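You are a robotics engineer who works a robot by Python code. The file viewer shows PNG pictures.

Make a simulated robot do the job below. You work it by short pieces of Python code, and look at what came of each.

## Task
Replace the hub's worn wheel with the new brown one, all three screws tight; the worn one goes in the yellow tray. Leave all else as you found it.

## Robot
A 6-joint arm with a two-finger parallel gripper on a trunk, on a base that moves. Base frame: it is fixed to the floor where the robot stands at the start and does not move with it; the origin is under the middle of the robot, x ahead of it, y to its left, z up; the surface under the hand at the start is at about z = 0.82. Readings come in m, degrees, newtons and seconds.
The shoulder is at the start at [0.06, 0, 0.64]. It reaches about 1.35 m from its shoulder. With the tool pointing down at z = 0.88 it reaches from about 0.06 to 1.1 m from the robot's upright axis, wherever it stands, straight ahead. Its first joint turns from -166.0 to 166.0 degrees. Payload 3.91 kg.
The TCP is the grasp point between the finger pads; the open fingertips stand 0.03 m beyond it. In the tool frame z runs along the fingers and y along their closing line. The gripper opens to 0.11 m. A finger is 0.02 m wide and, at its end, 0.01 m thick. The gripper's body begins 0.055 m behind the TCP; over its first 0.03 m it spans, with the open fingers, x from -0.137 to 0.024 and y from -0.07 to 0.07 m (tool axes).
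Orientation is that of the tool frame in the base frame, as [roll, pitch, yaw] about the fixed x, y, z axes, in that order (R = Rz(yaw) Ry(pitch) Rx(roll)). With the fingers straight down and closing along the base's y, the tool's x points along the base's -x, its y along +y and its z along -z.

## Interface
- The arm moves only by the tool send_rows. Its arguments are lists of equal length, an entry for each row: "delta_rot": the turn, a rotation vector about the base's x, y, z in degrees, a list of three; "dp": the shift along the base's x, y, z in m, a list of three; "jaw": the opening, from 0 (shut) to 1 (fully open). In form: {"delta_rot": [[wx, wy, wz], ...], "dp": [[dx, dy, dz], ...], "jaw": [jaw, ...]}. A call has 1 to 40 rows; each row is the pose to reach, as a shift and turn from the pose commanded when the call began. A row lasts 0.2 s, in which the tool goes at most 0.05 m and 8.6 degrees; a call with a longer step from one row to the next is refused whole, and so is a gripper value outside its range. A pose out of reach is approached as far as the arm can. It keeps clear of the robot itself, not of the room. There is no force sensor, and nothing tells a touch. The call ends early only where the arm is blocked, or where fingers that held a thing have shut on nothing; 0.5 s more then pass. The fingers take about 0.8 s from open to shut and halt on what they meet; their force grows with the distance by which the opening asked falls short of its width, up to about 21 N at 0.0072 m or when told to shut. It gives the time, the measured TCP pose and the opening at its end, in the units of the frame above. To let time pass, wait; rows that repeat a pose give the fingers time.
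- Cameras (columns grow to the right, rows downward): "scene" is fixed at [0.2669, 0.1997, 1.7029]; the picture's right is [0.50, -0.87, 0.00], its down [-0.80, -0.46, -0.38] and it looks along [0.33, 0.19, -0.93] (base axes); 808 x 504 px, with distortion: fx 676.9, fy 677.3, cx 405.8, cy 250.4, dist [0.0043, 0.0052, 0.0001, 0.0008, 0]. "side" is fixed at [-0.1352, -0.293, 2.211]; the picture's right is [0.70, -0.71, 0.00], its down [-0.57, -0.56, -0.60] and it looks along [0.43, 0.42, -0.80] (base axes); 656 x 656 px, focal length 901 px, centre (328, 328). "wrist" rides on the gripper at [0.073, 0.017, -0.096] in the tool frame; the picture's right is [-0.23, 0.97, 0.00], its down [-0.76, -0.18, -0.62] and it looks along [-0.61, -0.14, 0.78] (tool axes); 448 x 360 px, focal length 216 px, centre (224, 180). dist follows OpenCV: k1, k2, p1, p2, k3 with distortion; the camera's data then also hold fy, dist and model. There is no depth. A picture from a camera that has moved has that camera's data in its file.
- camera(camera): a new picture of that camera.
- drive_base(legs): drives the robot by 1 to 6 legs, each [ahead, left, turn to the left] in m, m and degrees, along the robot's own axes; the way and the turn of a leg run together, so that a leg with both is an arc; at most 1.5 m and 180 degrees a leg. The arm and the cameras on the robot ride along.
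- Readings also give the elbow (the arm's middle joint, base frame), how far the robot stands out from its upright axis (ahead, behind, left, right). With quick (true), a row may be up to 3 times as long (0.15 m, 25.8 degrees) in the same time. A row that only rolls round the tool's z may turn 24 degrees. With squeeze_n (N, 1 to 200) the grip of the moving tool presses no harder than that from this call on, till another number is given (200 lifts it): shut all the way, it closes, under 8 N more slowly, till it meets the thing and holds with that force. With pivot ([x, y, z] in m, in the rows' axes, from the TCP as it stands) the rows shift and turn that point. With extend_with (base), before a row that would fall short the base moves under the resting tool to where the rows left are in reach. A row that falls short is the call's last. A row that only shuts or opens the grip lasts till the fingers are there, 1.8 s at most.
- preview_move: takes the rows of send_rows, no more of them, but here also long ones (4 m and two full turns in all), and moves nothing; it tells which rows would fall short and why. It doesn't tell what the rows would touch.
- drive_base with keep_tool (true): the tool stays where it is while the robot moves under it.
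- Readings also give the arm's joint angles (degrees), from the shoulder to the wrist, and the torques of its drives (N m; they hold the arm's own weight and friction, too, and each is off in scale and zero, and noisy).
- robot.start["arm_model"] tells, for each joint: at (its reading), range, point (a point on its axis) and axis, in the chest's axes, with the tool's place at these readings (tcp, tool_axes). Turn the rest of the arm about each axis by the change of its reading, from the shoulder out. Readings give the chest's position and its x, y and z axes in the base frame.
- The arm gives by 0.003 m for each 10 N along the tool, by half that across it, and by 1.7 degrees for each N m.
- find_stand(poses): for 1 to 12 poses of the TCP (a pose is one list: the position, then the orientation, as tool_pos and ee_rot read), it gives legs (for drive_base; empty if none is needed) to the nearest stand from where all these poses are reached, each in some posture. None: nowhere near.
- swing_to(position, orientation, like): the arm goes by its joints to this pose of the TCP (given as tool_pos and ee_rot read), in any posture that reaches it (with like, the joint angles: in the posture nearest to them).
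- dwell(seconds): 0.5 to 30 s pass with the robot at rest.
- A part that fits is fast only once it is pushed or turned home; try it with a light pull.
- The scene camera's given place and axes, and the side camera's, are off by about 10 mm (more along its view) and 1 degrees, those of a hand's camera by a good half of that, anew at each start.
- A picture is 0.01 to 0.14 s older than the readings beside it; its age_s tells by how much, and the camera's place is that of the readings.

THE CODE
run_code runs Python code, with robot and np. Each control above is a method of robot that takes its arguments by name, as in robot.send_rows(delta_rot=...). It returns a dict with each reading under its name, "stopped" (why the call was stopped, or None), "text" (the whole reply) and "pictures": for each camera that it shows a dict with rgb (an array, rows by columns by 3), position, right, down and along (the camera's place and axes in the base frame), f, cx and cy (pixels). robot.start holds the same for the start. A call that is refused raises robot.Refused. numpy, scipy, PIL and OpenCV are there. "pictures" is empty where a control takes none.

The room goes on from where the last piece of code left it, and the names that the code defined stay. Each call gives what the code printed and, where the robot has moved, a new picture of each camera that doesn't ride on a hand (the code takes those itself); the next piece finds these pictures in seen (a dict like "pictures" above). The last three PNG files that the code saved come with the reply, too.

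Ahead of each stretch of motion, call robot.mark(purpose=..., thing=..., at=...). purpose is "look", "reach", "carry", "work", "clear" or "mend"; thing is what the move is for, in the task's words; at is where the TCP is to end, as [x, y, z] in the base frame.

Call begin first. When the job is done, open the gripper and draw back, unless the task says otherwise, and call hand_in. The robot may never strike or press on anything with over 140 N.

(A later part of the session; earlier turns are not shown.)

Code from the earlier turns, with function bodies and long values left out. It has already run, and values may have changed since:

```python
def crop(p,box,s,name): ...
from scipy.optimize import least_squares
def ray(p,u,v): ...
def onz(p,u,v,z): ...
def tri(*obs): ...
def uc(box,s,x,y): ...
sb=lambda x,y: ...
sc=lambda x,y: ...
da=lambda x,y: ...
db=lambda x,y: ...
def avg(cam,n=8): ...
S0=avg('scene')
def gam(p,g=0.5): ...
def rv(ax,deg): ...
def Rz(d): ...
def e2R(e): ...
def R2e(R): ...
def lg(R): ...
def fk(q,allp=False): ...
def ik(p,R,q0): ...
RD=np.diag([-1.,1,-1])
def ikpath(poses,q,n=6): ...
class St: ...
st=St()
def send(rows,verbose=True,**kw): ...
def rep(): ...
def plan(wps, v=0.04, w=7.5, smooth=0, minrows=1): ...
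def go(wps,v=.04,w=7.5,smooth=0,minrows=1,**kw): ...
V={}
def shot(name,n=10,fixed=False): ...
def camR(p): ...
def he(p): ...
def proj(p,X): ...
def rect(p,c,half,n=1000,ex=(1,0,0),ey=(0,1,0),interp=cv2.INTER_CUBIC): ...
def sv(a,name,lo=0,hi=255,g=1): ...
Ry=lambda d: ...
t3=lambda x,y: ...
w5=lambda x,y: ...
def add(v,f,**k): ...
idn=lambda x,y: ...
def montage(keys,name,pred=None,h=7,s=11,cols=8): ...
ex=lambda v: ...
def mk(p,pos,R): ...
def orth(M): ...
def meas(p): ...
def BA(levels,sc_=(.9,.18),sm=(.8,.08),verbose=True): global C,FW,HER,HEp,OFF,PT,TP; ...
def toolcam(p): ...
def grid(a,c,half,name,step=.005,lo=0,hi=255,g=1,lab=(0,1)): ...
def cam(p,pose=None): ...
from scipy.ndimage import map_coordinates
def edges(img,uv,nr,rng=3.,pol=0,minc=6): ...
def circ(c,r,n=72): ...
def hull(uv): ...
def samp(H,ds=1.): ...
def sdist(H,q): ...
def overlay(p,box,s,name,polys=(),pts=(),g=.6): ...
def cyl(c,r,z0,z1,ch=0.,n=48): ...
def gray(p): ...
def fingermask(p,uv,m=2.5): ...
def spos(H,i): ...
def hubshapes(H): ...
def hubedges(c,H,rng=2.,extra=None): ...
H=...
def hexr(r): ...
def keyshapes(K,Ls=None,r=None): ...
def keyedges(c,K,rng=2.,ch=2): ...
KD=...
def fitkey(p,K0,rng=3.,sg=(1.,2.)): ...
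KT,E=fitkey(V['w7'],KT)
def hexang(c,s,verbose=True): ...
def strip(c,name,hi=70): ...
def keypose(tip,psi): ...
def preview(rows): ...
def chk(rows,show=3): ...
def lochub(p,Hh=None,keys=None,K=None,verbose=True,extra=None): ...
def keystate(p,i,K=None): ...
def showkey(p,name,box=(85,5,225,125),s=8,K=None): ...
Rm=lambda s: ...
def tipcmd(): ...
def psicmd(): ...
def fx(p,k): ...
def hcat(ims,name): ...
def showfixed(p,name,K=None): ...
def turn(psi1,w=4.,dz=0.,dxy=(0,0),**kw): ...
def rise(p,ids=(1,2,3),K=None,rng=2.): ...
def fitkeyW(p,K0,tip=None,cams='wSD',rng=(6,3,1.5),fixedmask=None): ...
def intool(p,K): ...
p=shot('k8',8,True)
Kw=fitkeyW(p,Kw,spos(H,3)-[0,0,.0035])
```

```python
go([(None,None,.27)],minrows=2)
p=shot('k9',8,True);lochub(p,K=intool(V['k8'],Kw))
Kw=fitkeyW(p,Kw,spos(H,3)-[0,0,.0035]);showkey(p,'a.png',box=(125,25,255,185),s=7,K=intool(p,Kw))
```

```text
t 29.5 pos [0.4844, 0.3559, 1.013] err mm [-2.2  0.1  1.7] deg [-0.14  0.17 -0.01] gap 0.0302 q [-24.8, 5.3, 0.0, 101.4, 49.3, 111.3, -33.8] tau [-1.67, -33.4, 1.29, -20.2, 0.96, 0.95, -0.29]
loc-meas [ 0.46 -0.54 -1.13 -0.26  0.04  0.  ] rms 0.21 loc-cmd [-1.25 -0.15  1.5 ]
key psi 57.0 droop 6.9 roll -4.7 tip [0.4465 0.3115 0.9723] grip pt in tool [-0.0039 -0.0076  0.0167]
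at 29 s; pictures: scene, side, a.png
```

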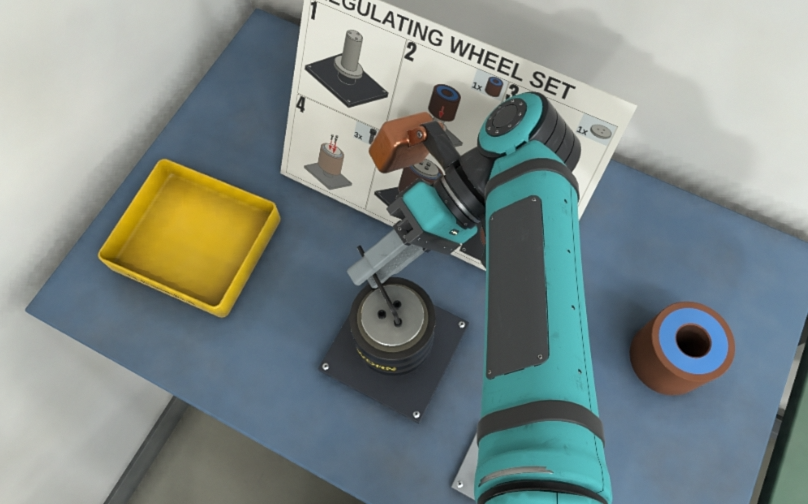

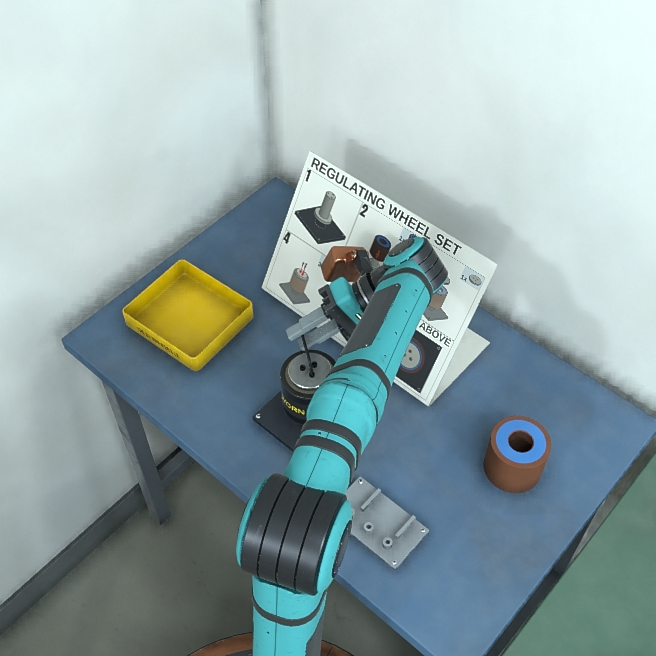

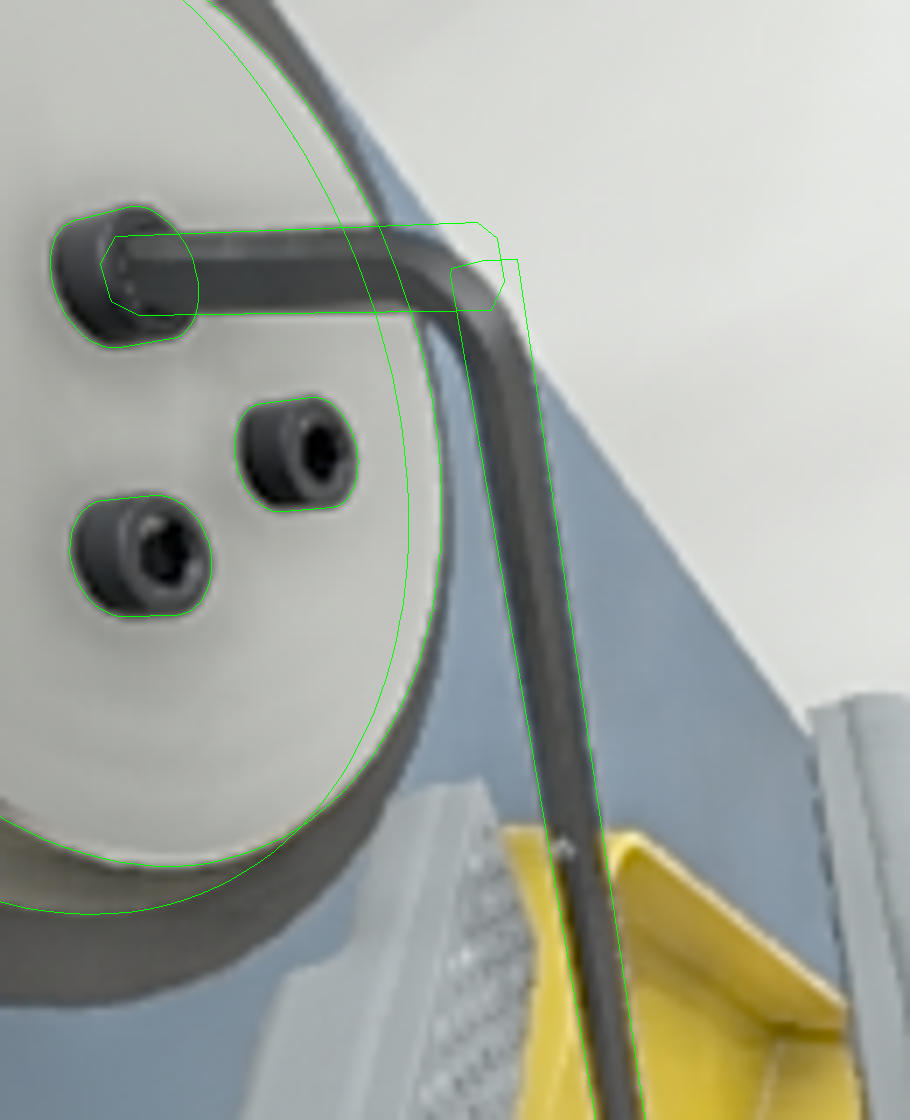

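```python
RC=.048
def post(i,th,z=.984): s=spos(H,i);return np.array([s[0]+RC*np.cos(np.radians(th)),s[1]+RC*np.sin(np.radians(th)),z+.03])
RV=Rz(55)@RD
robot.mark(purpose='reach',thing='hex key',at=post(3,28).tolist())
rows=plan([(st.p-st.R[:,2]*.03,None,.27),(post(3,26,.996)+[.008,-.005,-.002],ex(lg(RV@st.R.T)*.6)@st.R,0),(post(3,28),RV,0)],v=.012,w=8)
if chk(rows): send(rows)
p=shot('k10',8);lochub(p,K=intool(p,Kw))
Kw=fitkeyW(p,Kw,spos(H,3)-[0,0,.0032],'w');showkey(p,'a.png',box=(110,0,310,170),s=6,K=intool(p,Kw))
```

```text
rows 11 min [-38.  -5.   0.  97.   0.  84. -34.] max [-23.   7.   0. 101.  49. 113. -17.] ok True
t 32.2 pos [0.4871, 0.3346, 1.015] err mm [-1.5  0.1  1. ] deg [-0.08  0.06  0.1 ] gap 0.0001 q [-38.0, -5.3, 0.0, 101.5, 0.0, 83.8, -17.1] tau [-2.27, -23.36, 1.07, -21.48, -0.03, 0.05, -0.17]
loc-meas [ 0.16 -0.25  0.72  0.05  0.12 -0.02] rms 0.23 loc-cmd [-0.7  -0.64  0.97]
key psi 57.5 droop 10.6 roll -8.1 tip [0.4476 0.3098 0.9723] grip pt in tool [-0.0197  0.0266  0.0212]
at 32 s; pictures: scene, side, a.png
```

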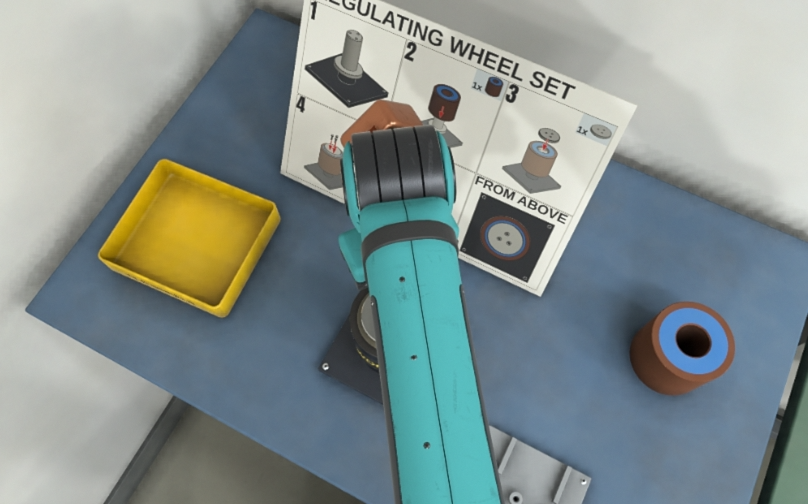

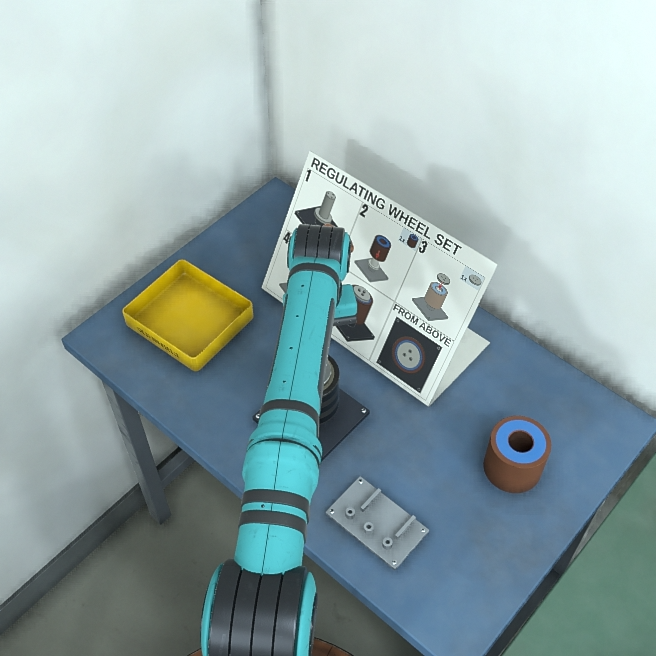

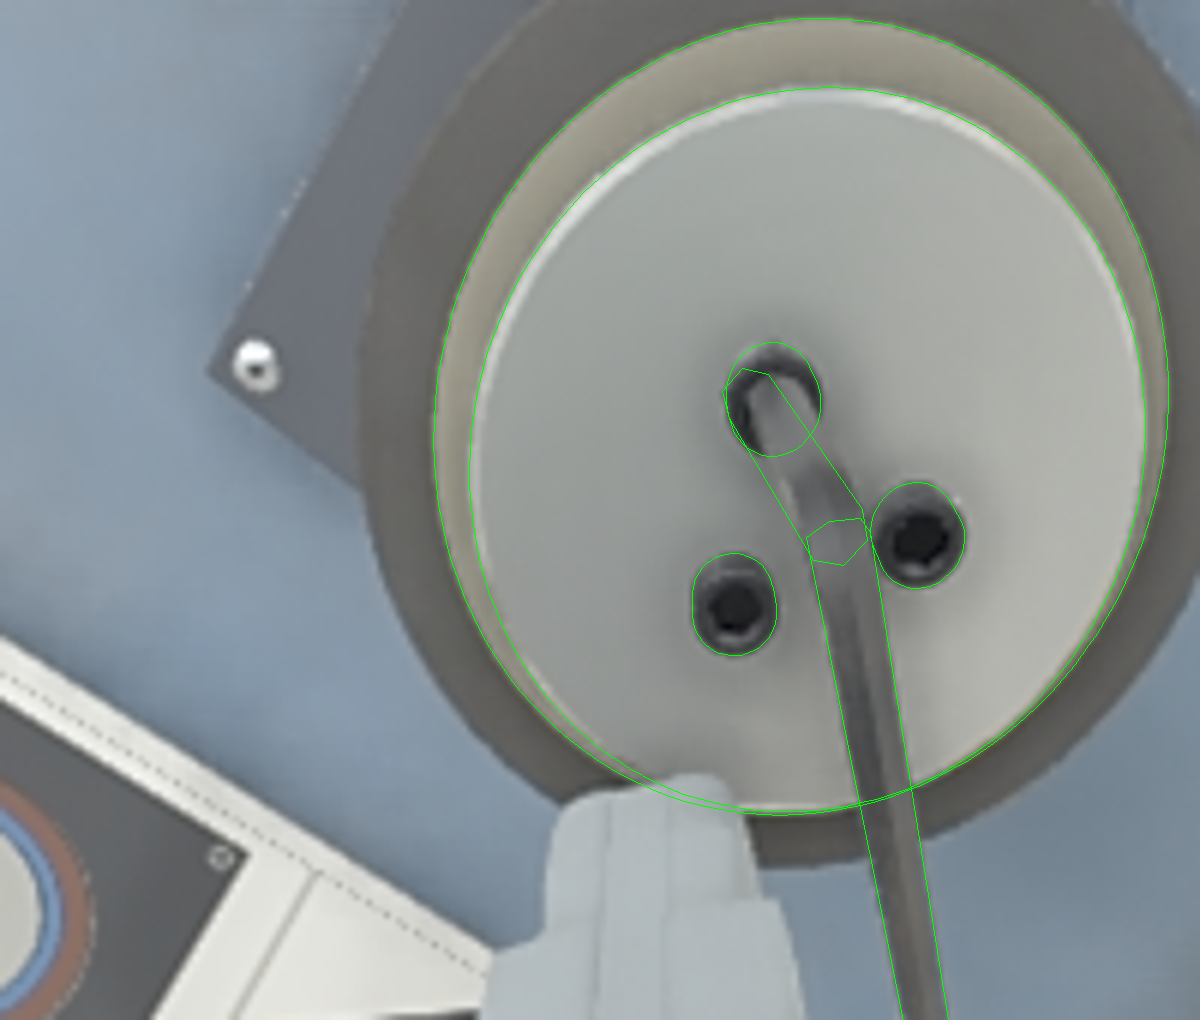

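```python
def kfree(i,psi,dr,ro,depth=.0032):
    R=Rz(psi)@Ry(dr)@rv([1,0,0],ro);return (spos(H,i)-[0,0,.0016]-R[:,2]*(depth-.0016),R)
def fitfree(p,i,psi,dr=7.,ro=-4.,span=14):
    c=cam(p);g=gray(c);best=None
    for a in np.arange(psi-span,psi+span+.1,.5):
        K=kfree(i,a,dr,ro);X=lambda y:proj(c,K[0]+np.array([[x,y,KD[0]] for x in np.arange(.012,.088,.002)])@K[1].T)
        ok=fingermask(c,X(0))&(X(0)[:,1]>2);I=lambda y:map_coordinates(g,X(y).T[::-1],order=1,mode='nearest')
        s_=((np.minimum(I(.0045),I(-.0045))-(I(.0012)+I(-.0012))/2)*ok).sum()
        if best is None or s_>best[0]: best=(s_,a)
    x=np.array([best[1],dr,ro])
    for r in(3,1.5):
        E=keyedges(c,kfree(i,*x),r,1);hd=hull(proj(c,hubshapes(H)['s%d'%i]));E['short']=E['short'][sdist(hd,E['short'])>2]
        def f(x): sh=keyshapes(kfree(i,*x));return np.concatenate([sdist(hull(proj(c,sh[k])),q)/.5 for k,q in E.items()]+[(x[1:]-[dr,ro])/3])
        x=least_squares(f,x,loss='soft_l1').x
    print('free key psi,droop,roll',x.round(1),'score',round(best[0]),'n',[len(q) for q in E.values()]);return x
kx=fitfree(p,3,57)
def crank(i,th0,th1,step=20,z=.984):
    n=int(np.ceil(abs(th1-th0)/step));robot.mark(purpose='work',thing='screw',at=post(i,th1,z).tolist())
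    return send([(post(i,t,z),st.R,0) for t in np.linspace(th0,th1,n+1)[1:]])
crank(3,28,62,7)
p=shot('k11',8);lochub(p,K=intool(p,kfree(3,78,7,-4)));kx=fitfree(p,3,78);showkey(p,'a.png',box=(110,0,310,170),s=6,K=intool(p,kfree(3,*kx)))
```

```text
free key psi,droop,roll [57.5 10.2 -4.4] score 1488 n [0, 158]
t 33.6 pos [0.467, 0.3527, 1.0158] err mm [-1.8 -1.6  1.8] deg [-0.08  0.06  0.1 ] gap 0.0001 q [-40.9, -5.7, 0.0, 101.9, 0.0, 83.8, -14.2] tau [-2.32, -22.61, 1.23, -21.77, -0.01, 0.2, -0.23]
loc-meas [-0.15 -0.6  -0.31 -0.    0.   -0.01] rms 0.25 loc-cmd [-1.6  -2.13  0.91]
free key psi,droop,roll [78.1  5.7 -5. ] score 918 n [0, 150]
at 34 s; pictures: scene, side, a.png
```

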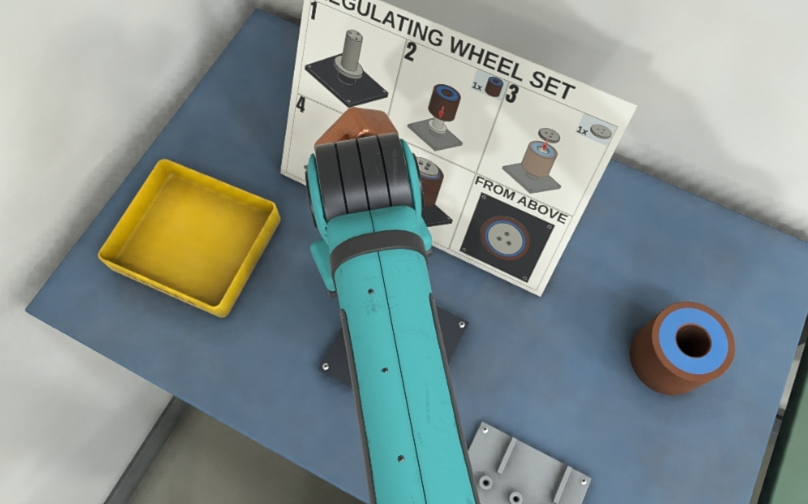

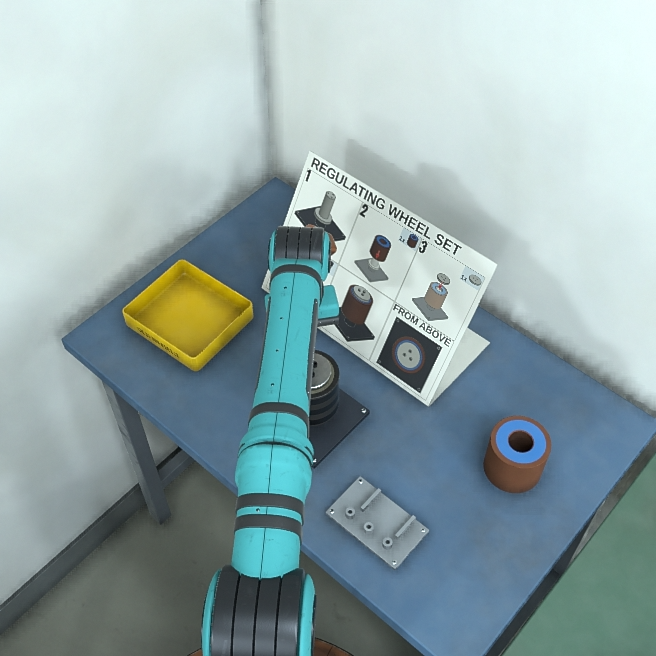

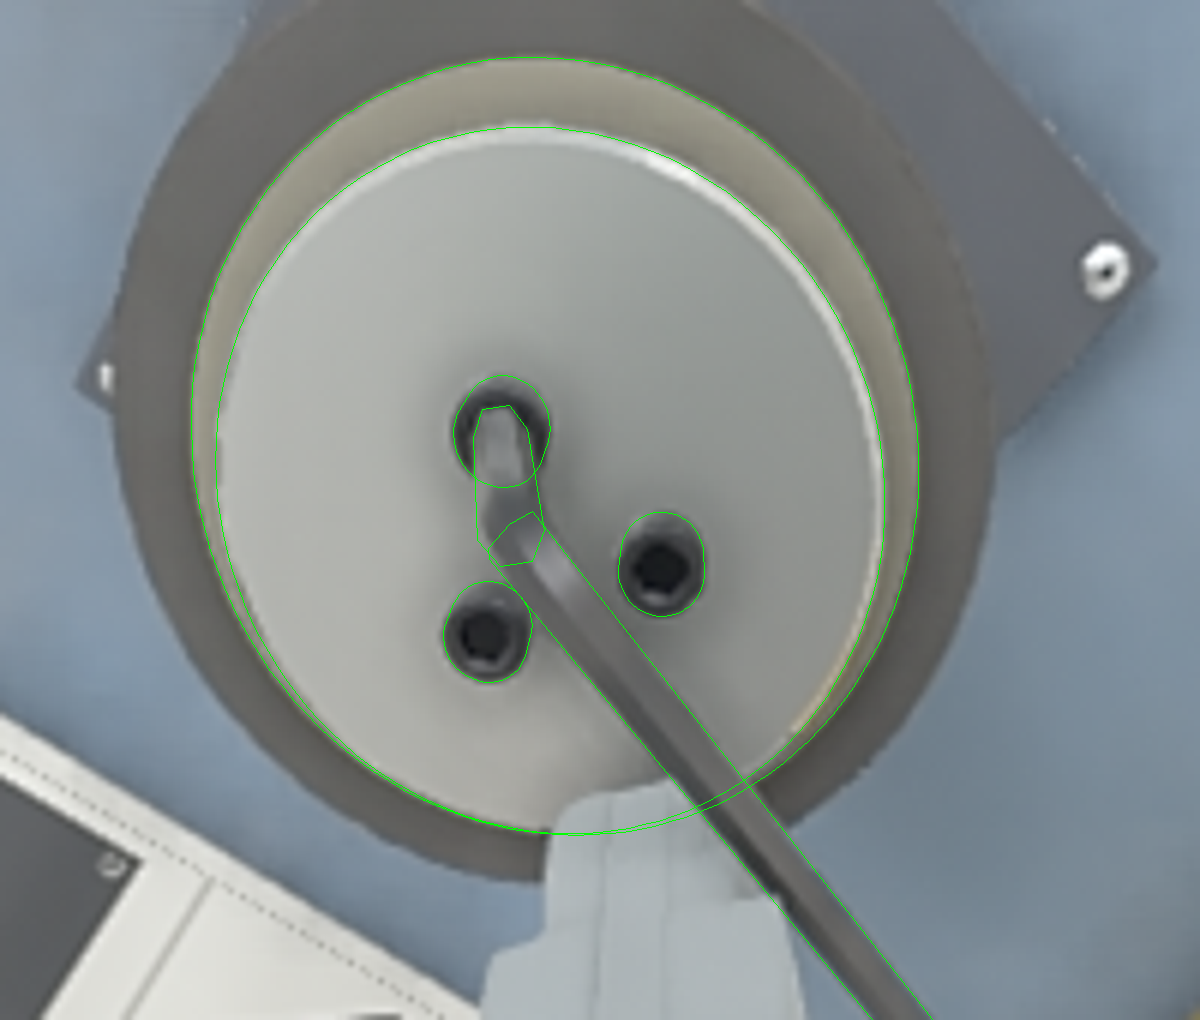

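```python
def look(name,i,psi,fn='a.png',n=8,ro=-4.):
    p=shot(name,n);K=intool(p,kfree(i,psi,7,ro));lochub(p,K=K,keys=[k for k in('label','cap','s1','s2','s3') if k!='s%d'%i]);kx=fitfree(p,i,psi,ro=ro);K=intool(p,kfree(i,*kx))
    u=rise(p,K=K);print('rise',{k:float(v) for k,v in u.items()});H['u%d'%i]=u[i]*1e-3
    c=proj(cam(p),spos(H,i))[0].astype(int);showkey(p,fn,box=(c[0]-75,max(0,c[1]-60),c[0]+75,max(0,c[1]-60)+130),s=7,K=K);return p,kx
crank(3,62,160,12);H['u3']=.0006
p,kx=look('k12',3,178)
```

```text
t 36.0 pos [0.3988, 0.3263, 1.0152] err mm [-2.3 -2.   1.2] deg [0.  0.  0.1] gap 0.0001 q [-44.0, -12.2, 0.0, 107.8, 0.1, 84.4, -11.1] tau [-1.28, -14.91, 1.35, -20.92, -0.18, 0.19, -0.04]
loc-meas [ 0.15  0.95  0.07 -0.01  0.02  0.01] rms 0.21 loc-cmd [-2.15 -0.83  1.66]
free key psi,droop,roll [176.2   4.3   0.1] score 219 n [6, 97]
rise {1: 0.0, 2: 0.0, 3: 0.89}
at 36 s; pictures: scene, side, a.png
```

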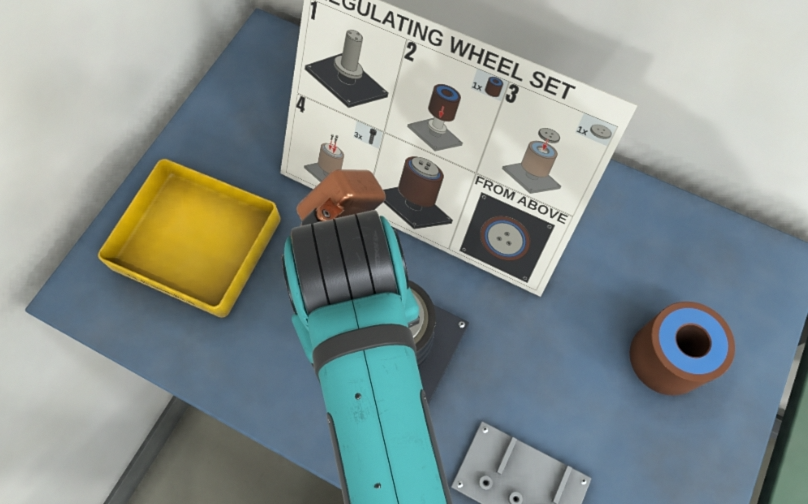

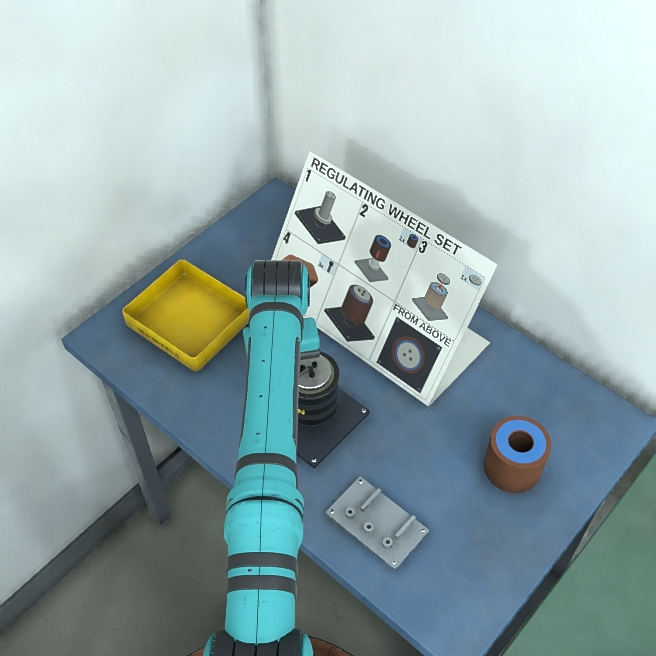

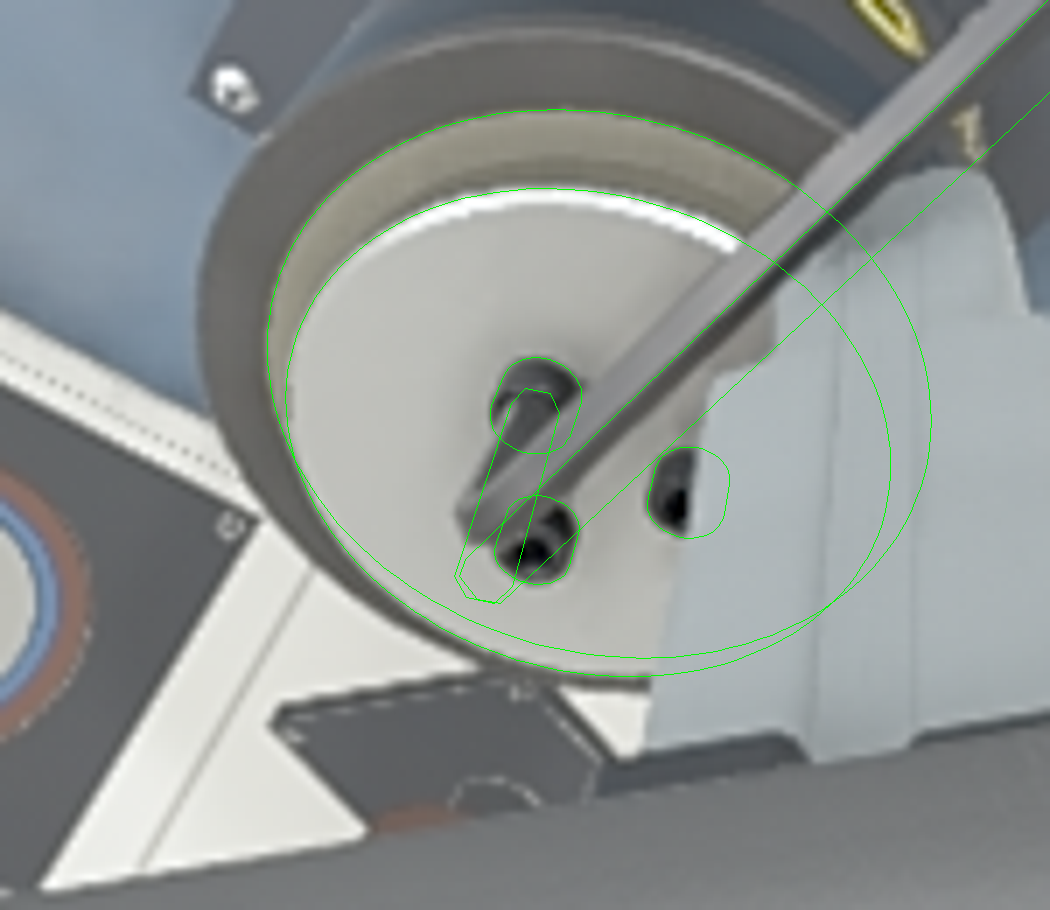

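```python
def look(name,i,psi,fn='a.png',n=8,ro=-5.,dr=6.,prev=None):
    p=shot(name,n);K=intool(p,kfree(i,psi,dr,ro));lochub(p,K=K,keys=[k for k in('label','cap','s1','s2','s3') if k!='s%d'%i]);K=intool(p,kfree(i,psi,dr,ro))
    u=rise(p,K=K);print('rise',{k:float(v) for k,v in u.items()})
    c=proj(cam(p),spos(H,i))[0].astype(int);box=(c[0]-35,max(0,c[1]-35),c[0]+35,max(0,c[1]-35)+75)
    hcat([showkey(p,None,box=box,s=10,K=K),overlay(V[prev] if prev else p,box,10,None)],fn);return p
crank(3,160,520,20);H['u3']=.0018
p=look('k13',3,176,prev='k12')
```

```text
t 40.1 pos [0.4016, 0.3265, 1.0147] err mm [ 0.5 -1.8  0.7] deg [0.  0.  0.1] gap 0.0001 q [-43.8, -12.1, 0.0, 107.8, 0.1, 84.3, -11.4] tau [-0.68, -15.27, 0.7, -21.51, -0.08, 0.14, -0.18]
loc-meas [-0.09  1.24 -0.06 -0.01  0.03  0.01] rms 0.23 loc-cmd [-0.38 -1.21  1.12]
rise {1: 0.0, 2: -0.01, 3: 1.83}
at 40 s; pictures: scene, side, a.png
```

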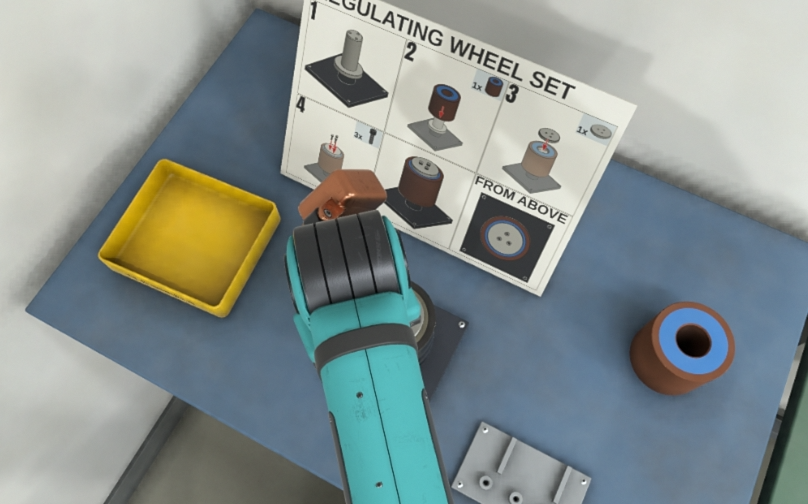

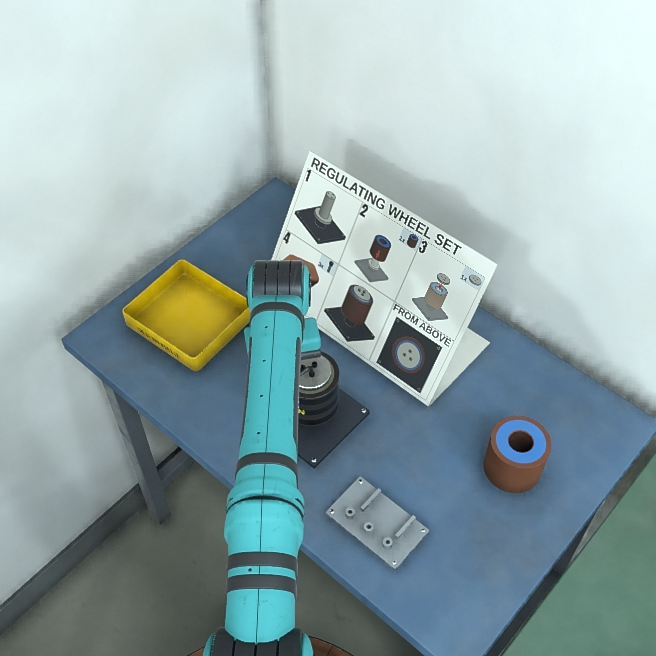

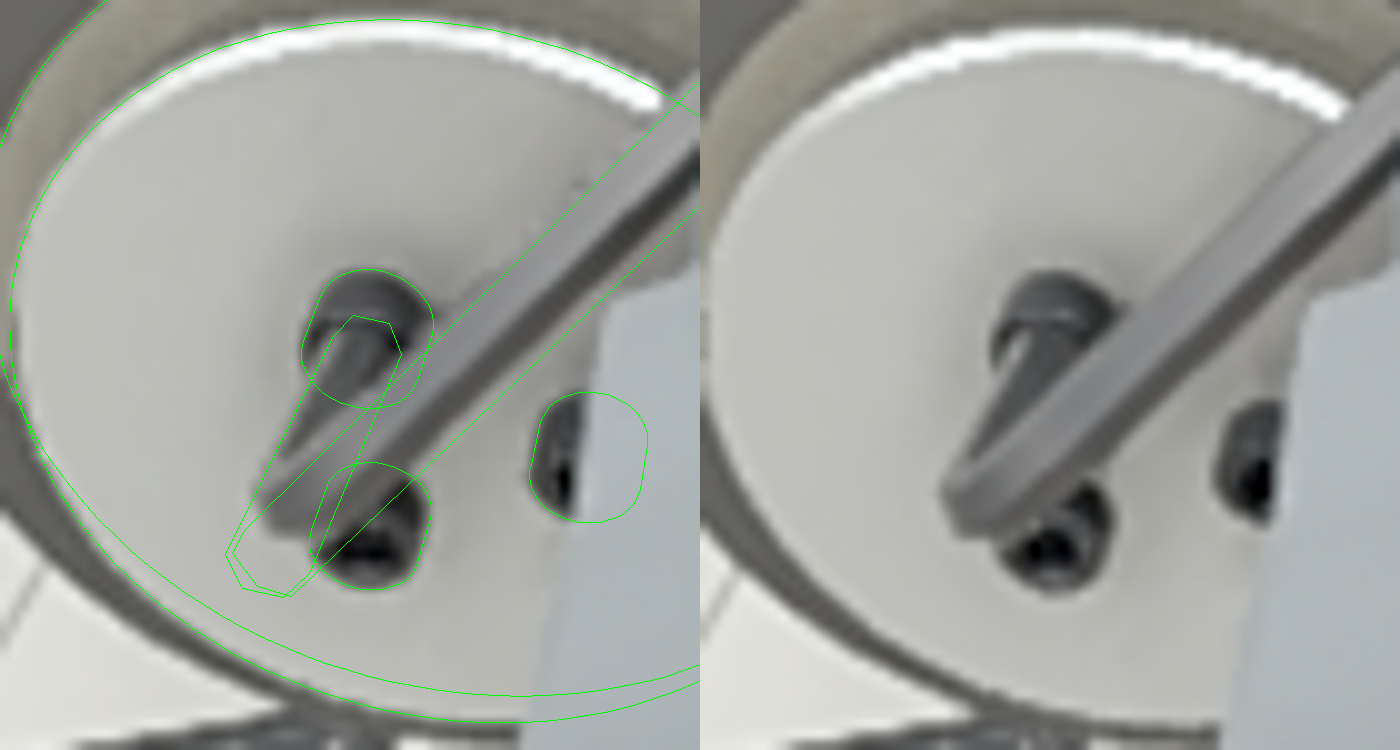

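```python
crank(3,160,880,24);H['u3']=.0038
p=look('k14',3,176,prev='k13')
crop(S0,(305,115,385,195),12,'b.png')
```

```text
t 46.7 pos [0.3988, 0.3263, 1.0125] err mm [-2.3 -2.  -1.5] deg [0.  0.  0.1] gap 0.0001 q [-43.8, -12.1, 0.0, 108.0, 0.1, 84.1, -11.3] tau [-1.46, -15.32, 1.11, -21.84, -0.02, 0.11, -0.22]
loc-meas [ 0.05 -0.04 -0.15 -0.01  0.03  0.  ] rms 0.15 loc-cmd [-0.91 -1.33 -1.01]
rise {1: 0.0, 2: 0.01, 3: 3.33}
at 47 s; pictures: scene, side, a.png, b.png
```

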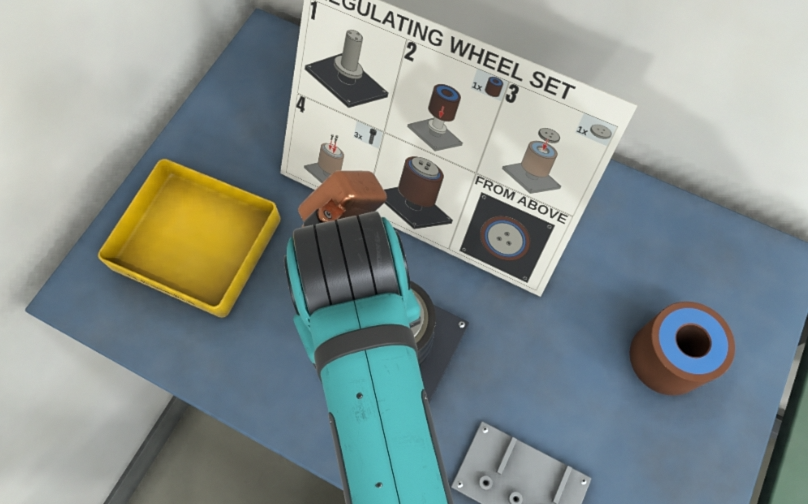

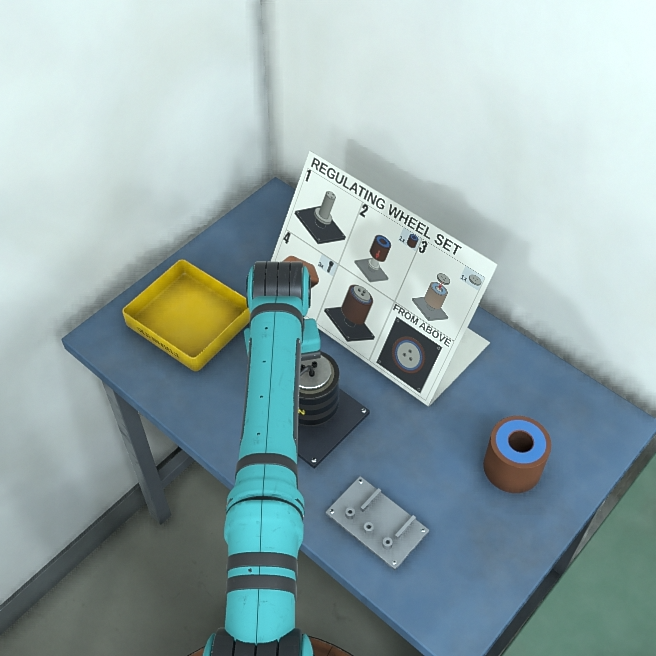

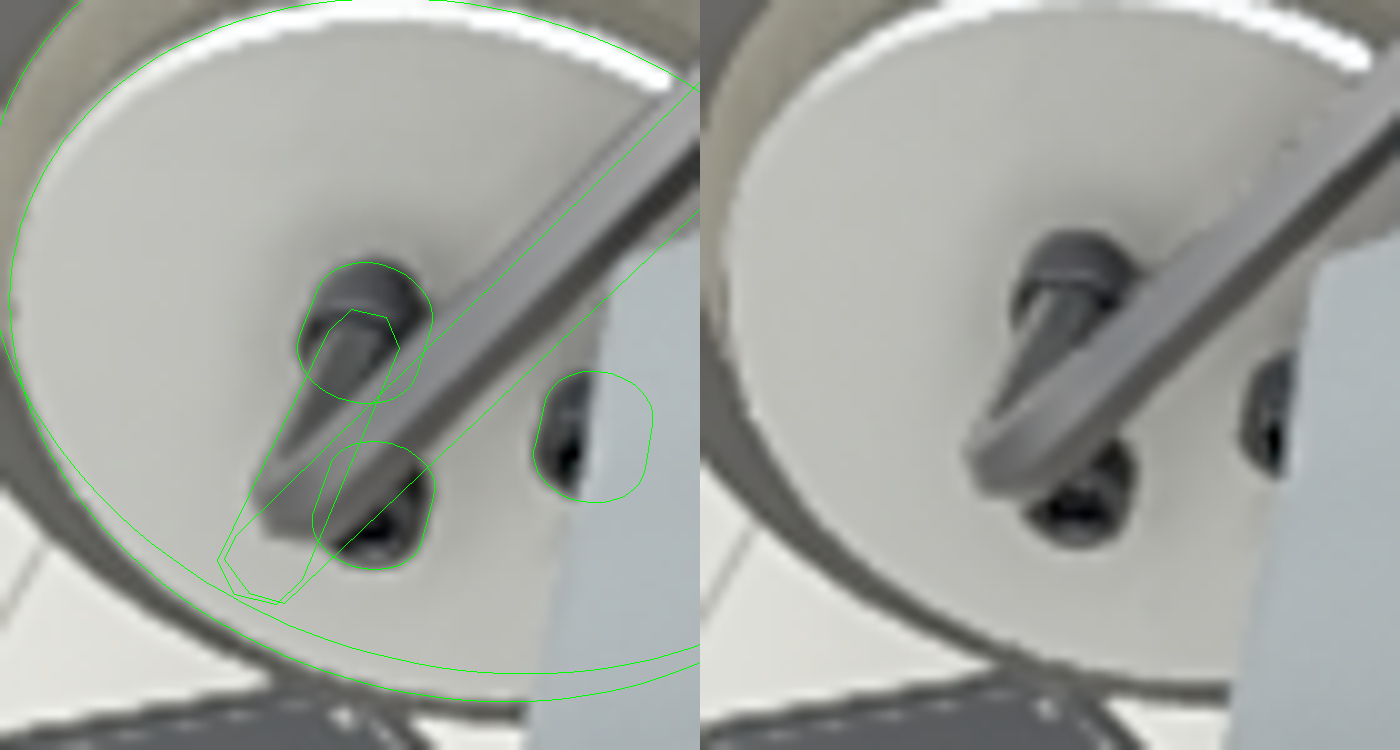

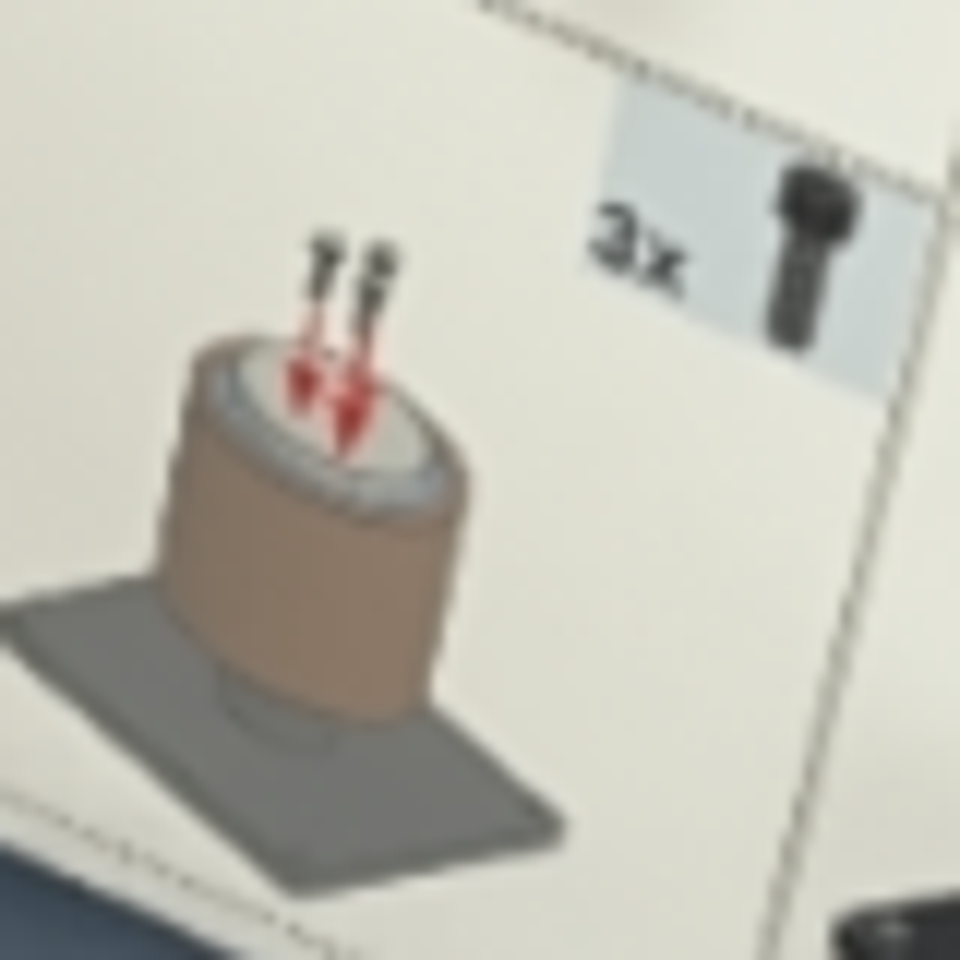

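```python
H['u3']=.0031
crank(3,160,402,24)
p=shot('k15',8);lochub(p,K=intool(p,kfree(3,57,7,-4.5)),keys=['label','cap','s1','s2']);kx=fitfree(p,3,57);showkey(p,'a.png',box=(110,0,310,170),s=6,K=intool(p,kfree(3,*kx)))
for k in('k10','k11','k15'):
    for i in(1,2): hexang(cam(V[k]),spos(H,i)-[.0003,.0003,.0005])
sv(np.vstack([np.hstack([rect(cam(V[k]),spos(H,i),.006,400) for k in('k10','k11','k15')]) for i in(1,2)]),'b.png',0,80)
```

```text
t 49.3 pos [0.4813, 0.3402, 1.0149] err mm [-0.6 -3.8  0.9] deg [-0.14 -0.02  0.1 ] gap 0.0001 q [-39.0, -5.4, 0.0, 101.4, -0.1, 84.0, -16.1] tau [-1.83, -22.61, 1.15, -21.31, 0.05, 0.04, -0.27]
loc-meas [ 0.54  0.35  0.83  0.    0.03 -0.05] rms 0.2 loc-cmd [-0.18 -3.59  2.02]
free key psi,droop,roll [52.   6.5 -4. ] score 344 n [0, 42]
r 2.87 off 0.02 0.03 harm [0.088 0.138 0.091 0.105 0.147 0.082 0.021 0.086] corner 3.3
r 2.82 off -0.06 0.01 harm [0.038 0.049 0.08  0.103 0.141 0.054 0.043 0.018] corner 2.9
r 2.83 off 0.0 -0.06 harm [0.072 0.045 0.113 0.081 0.096 0.098 0.039 0.034] corner 4.5
r 2.85 off 0.01 -0.19 harm [0.071 0.068 0.016 0.116 0.091 0.053 0.009 0.033] corner -4.8
r 2.78 off -0.12 -0.01 harm [0.065 0.035 0.044 0.084 0.107 0.17  0.065 0.049] corner 6.5
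r 2.74 off 0.04 -0.04 harm [0.126 0.092 0.034 0.095 0.083 0.045 0.056 0.033] corner 0.9
at 49 s; pictures: scene, side, a.png, b.png
```

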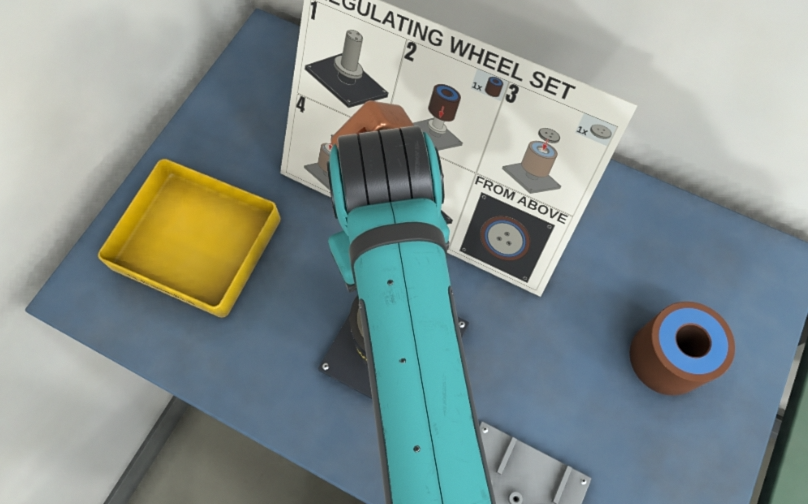

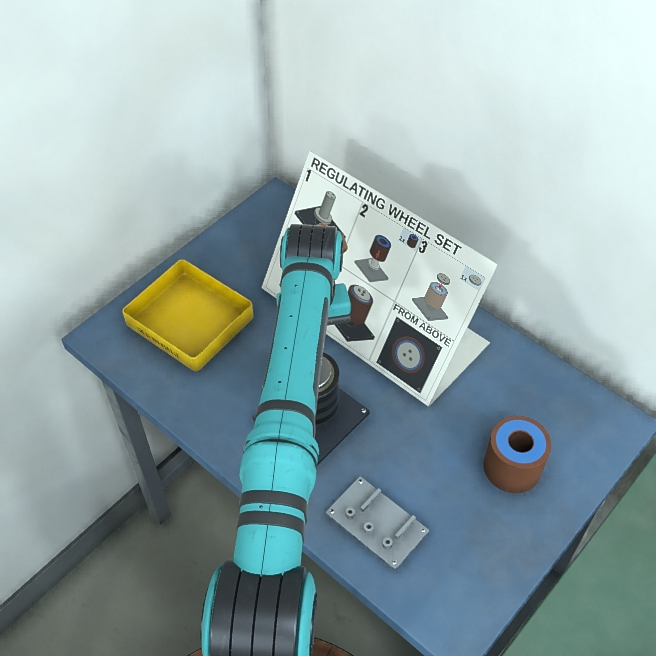

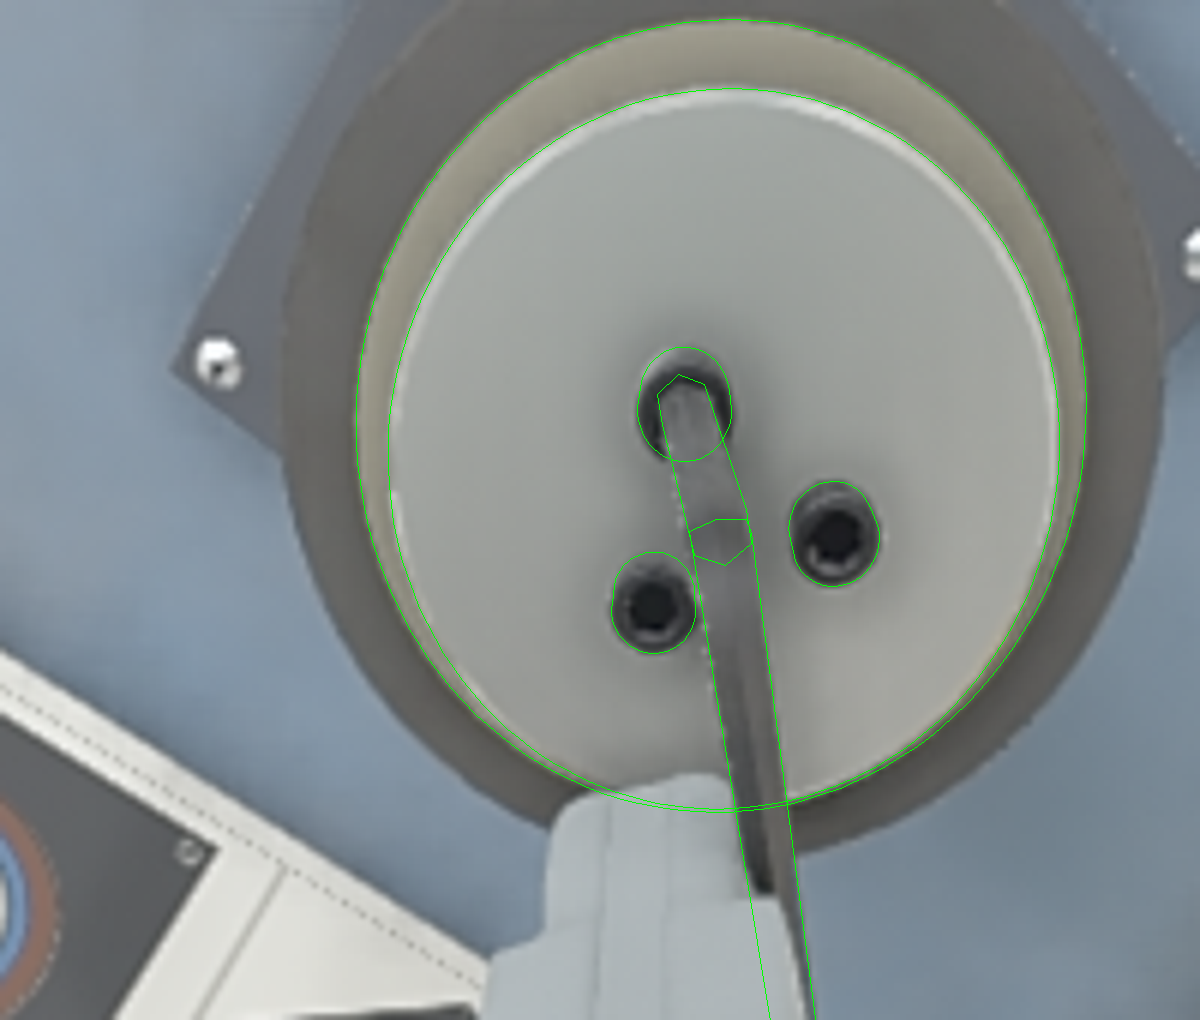

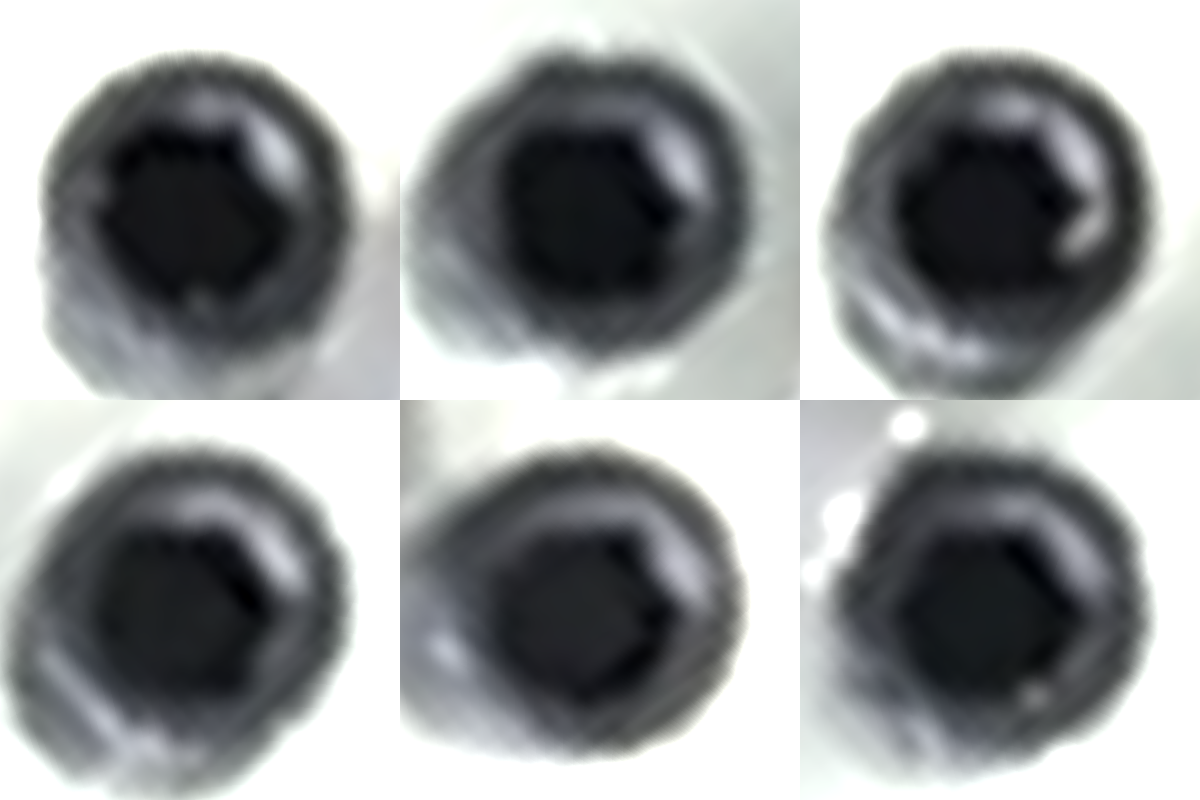

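```python
LEV_=.042
def grippose(K,lever=LEV_,zin=.0225):
    x=K[1][:,0];y=np.cross([0,0,1.],x);y/=np.linalg.norm(y);R=np.array([x,y,np.cross(x,y)]).T@RD
    return K[0]+K[1]@[lever,0,KD[0]]-R[:,2]*zin,R
Kw=kfree(3,*kx);gp,gR=grippose(Kw)
robot.mark(purpose='reach',thing='hex key',at=gp.tolist())
away=-st.R[:,1]*.005
go([(st.p+away+[0,0,.008],None,0),(np.r_[(st.p+away)[:2],gp[2]+.021],gR,0.0),(gp+[0,0,.019],gR,.17)],v=.012,smooth=.6)
p=shot('k16',8);lochub(p,K=intool(p,Kw),keys=['label','cap','s1','s2']);kx=fitfree(p,3,kx[0]);showkey(p,'a.png',box=(110,0,310,170),s=6,K=intool(p,kfree(3,*kx)))
```

```text
t 51.0 pos [0.4721, 0.3484, 1.0444] err mm [-1.8 -2.6 -0. ] deg [0.19 0.23 0.14] gap 0.019 q [-40.7, -3.4, 0.0, 96.6, -1.1, 93.1, -11.5] tau [-1.55, -25.14, 1.01, -20.53, -0.05, 0.23, -0.08]
loc-meas [ 0.21  0.23  0.79  0.01 -0.03  0.01] rms 0.28 loc-cmd [-0.91 -1.95  0.63]
free key psi,droop,roll [50.4  6.8 -4. ] score 1320 n [0, 152]
at 51 s; pictures: scene, side, a.png
```

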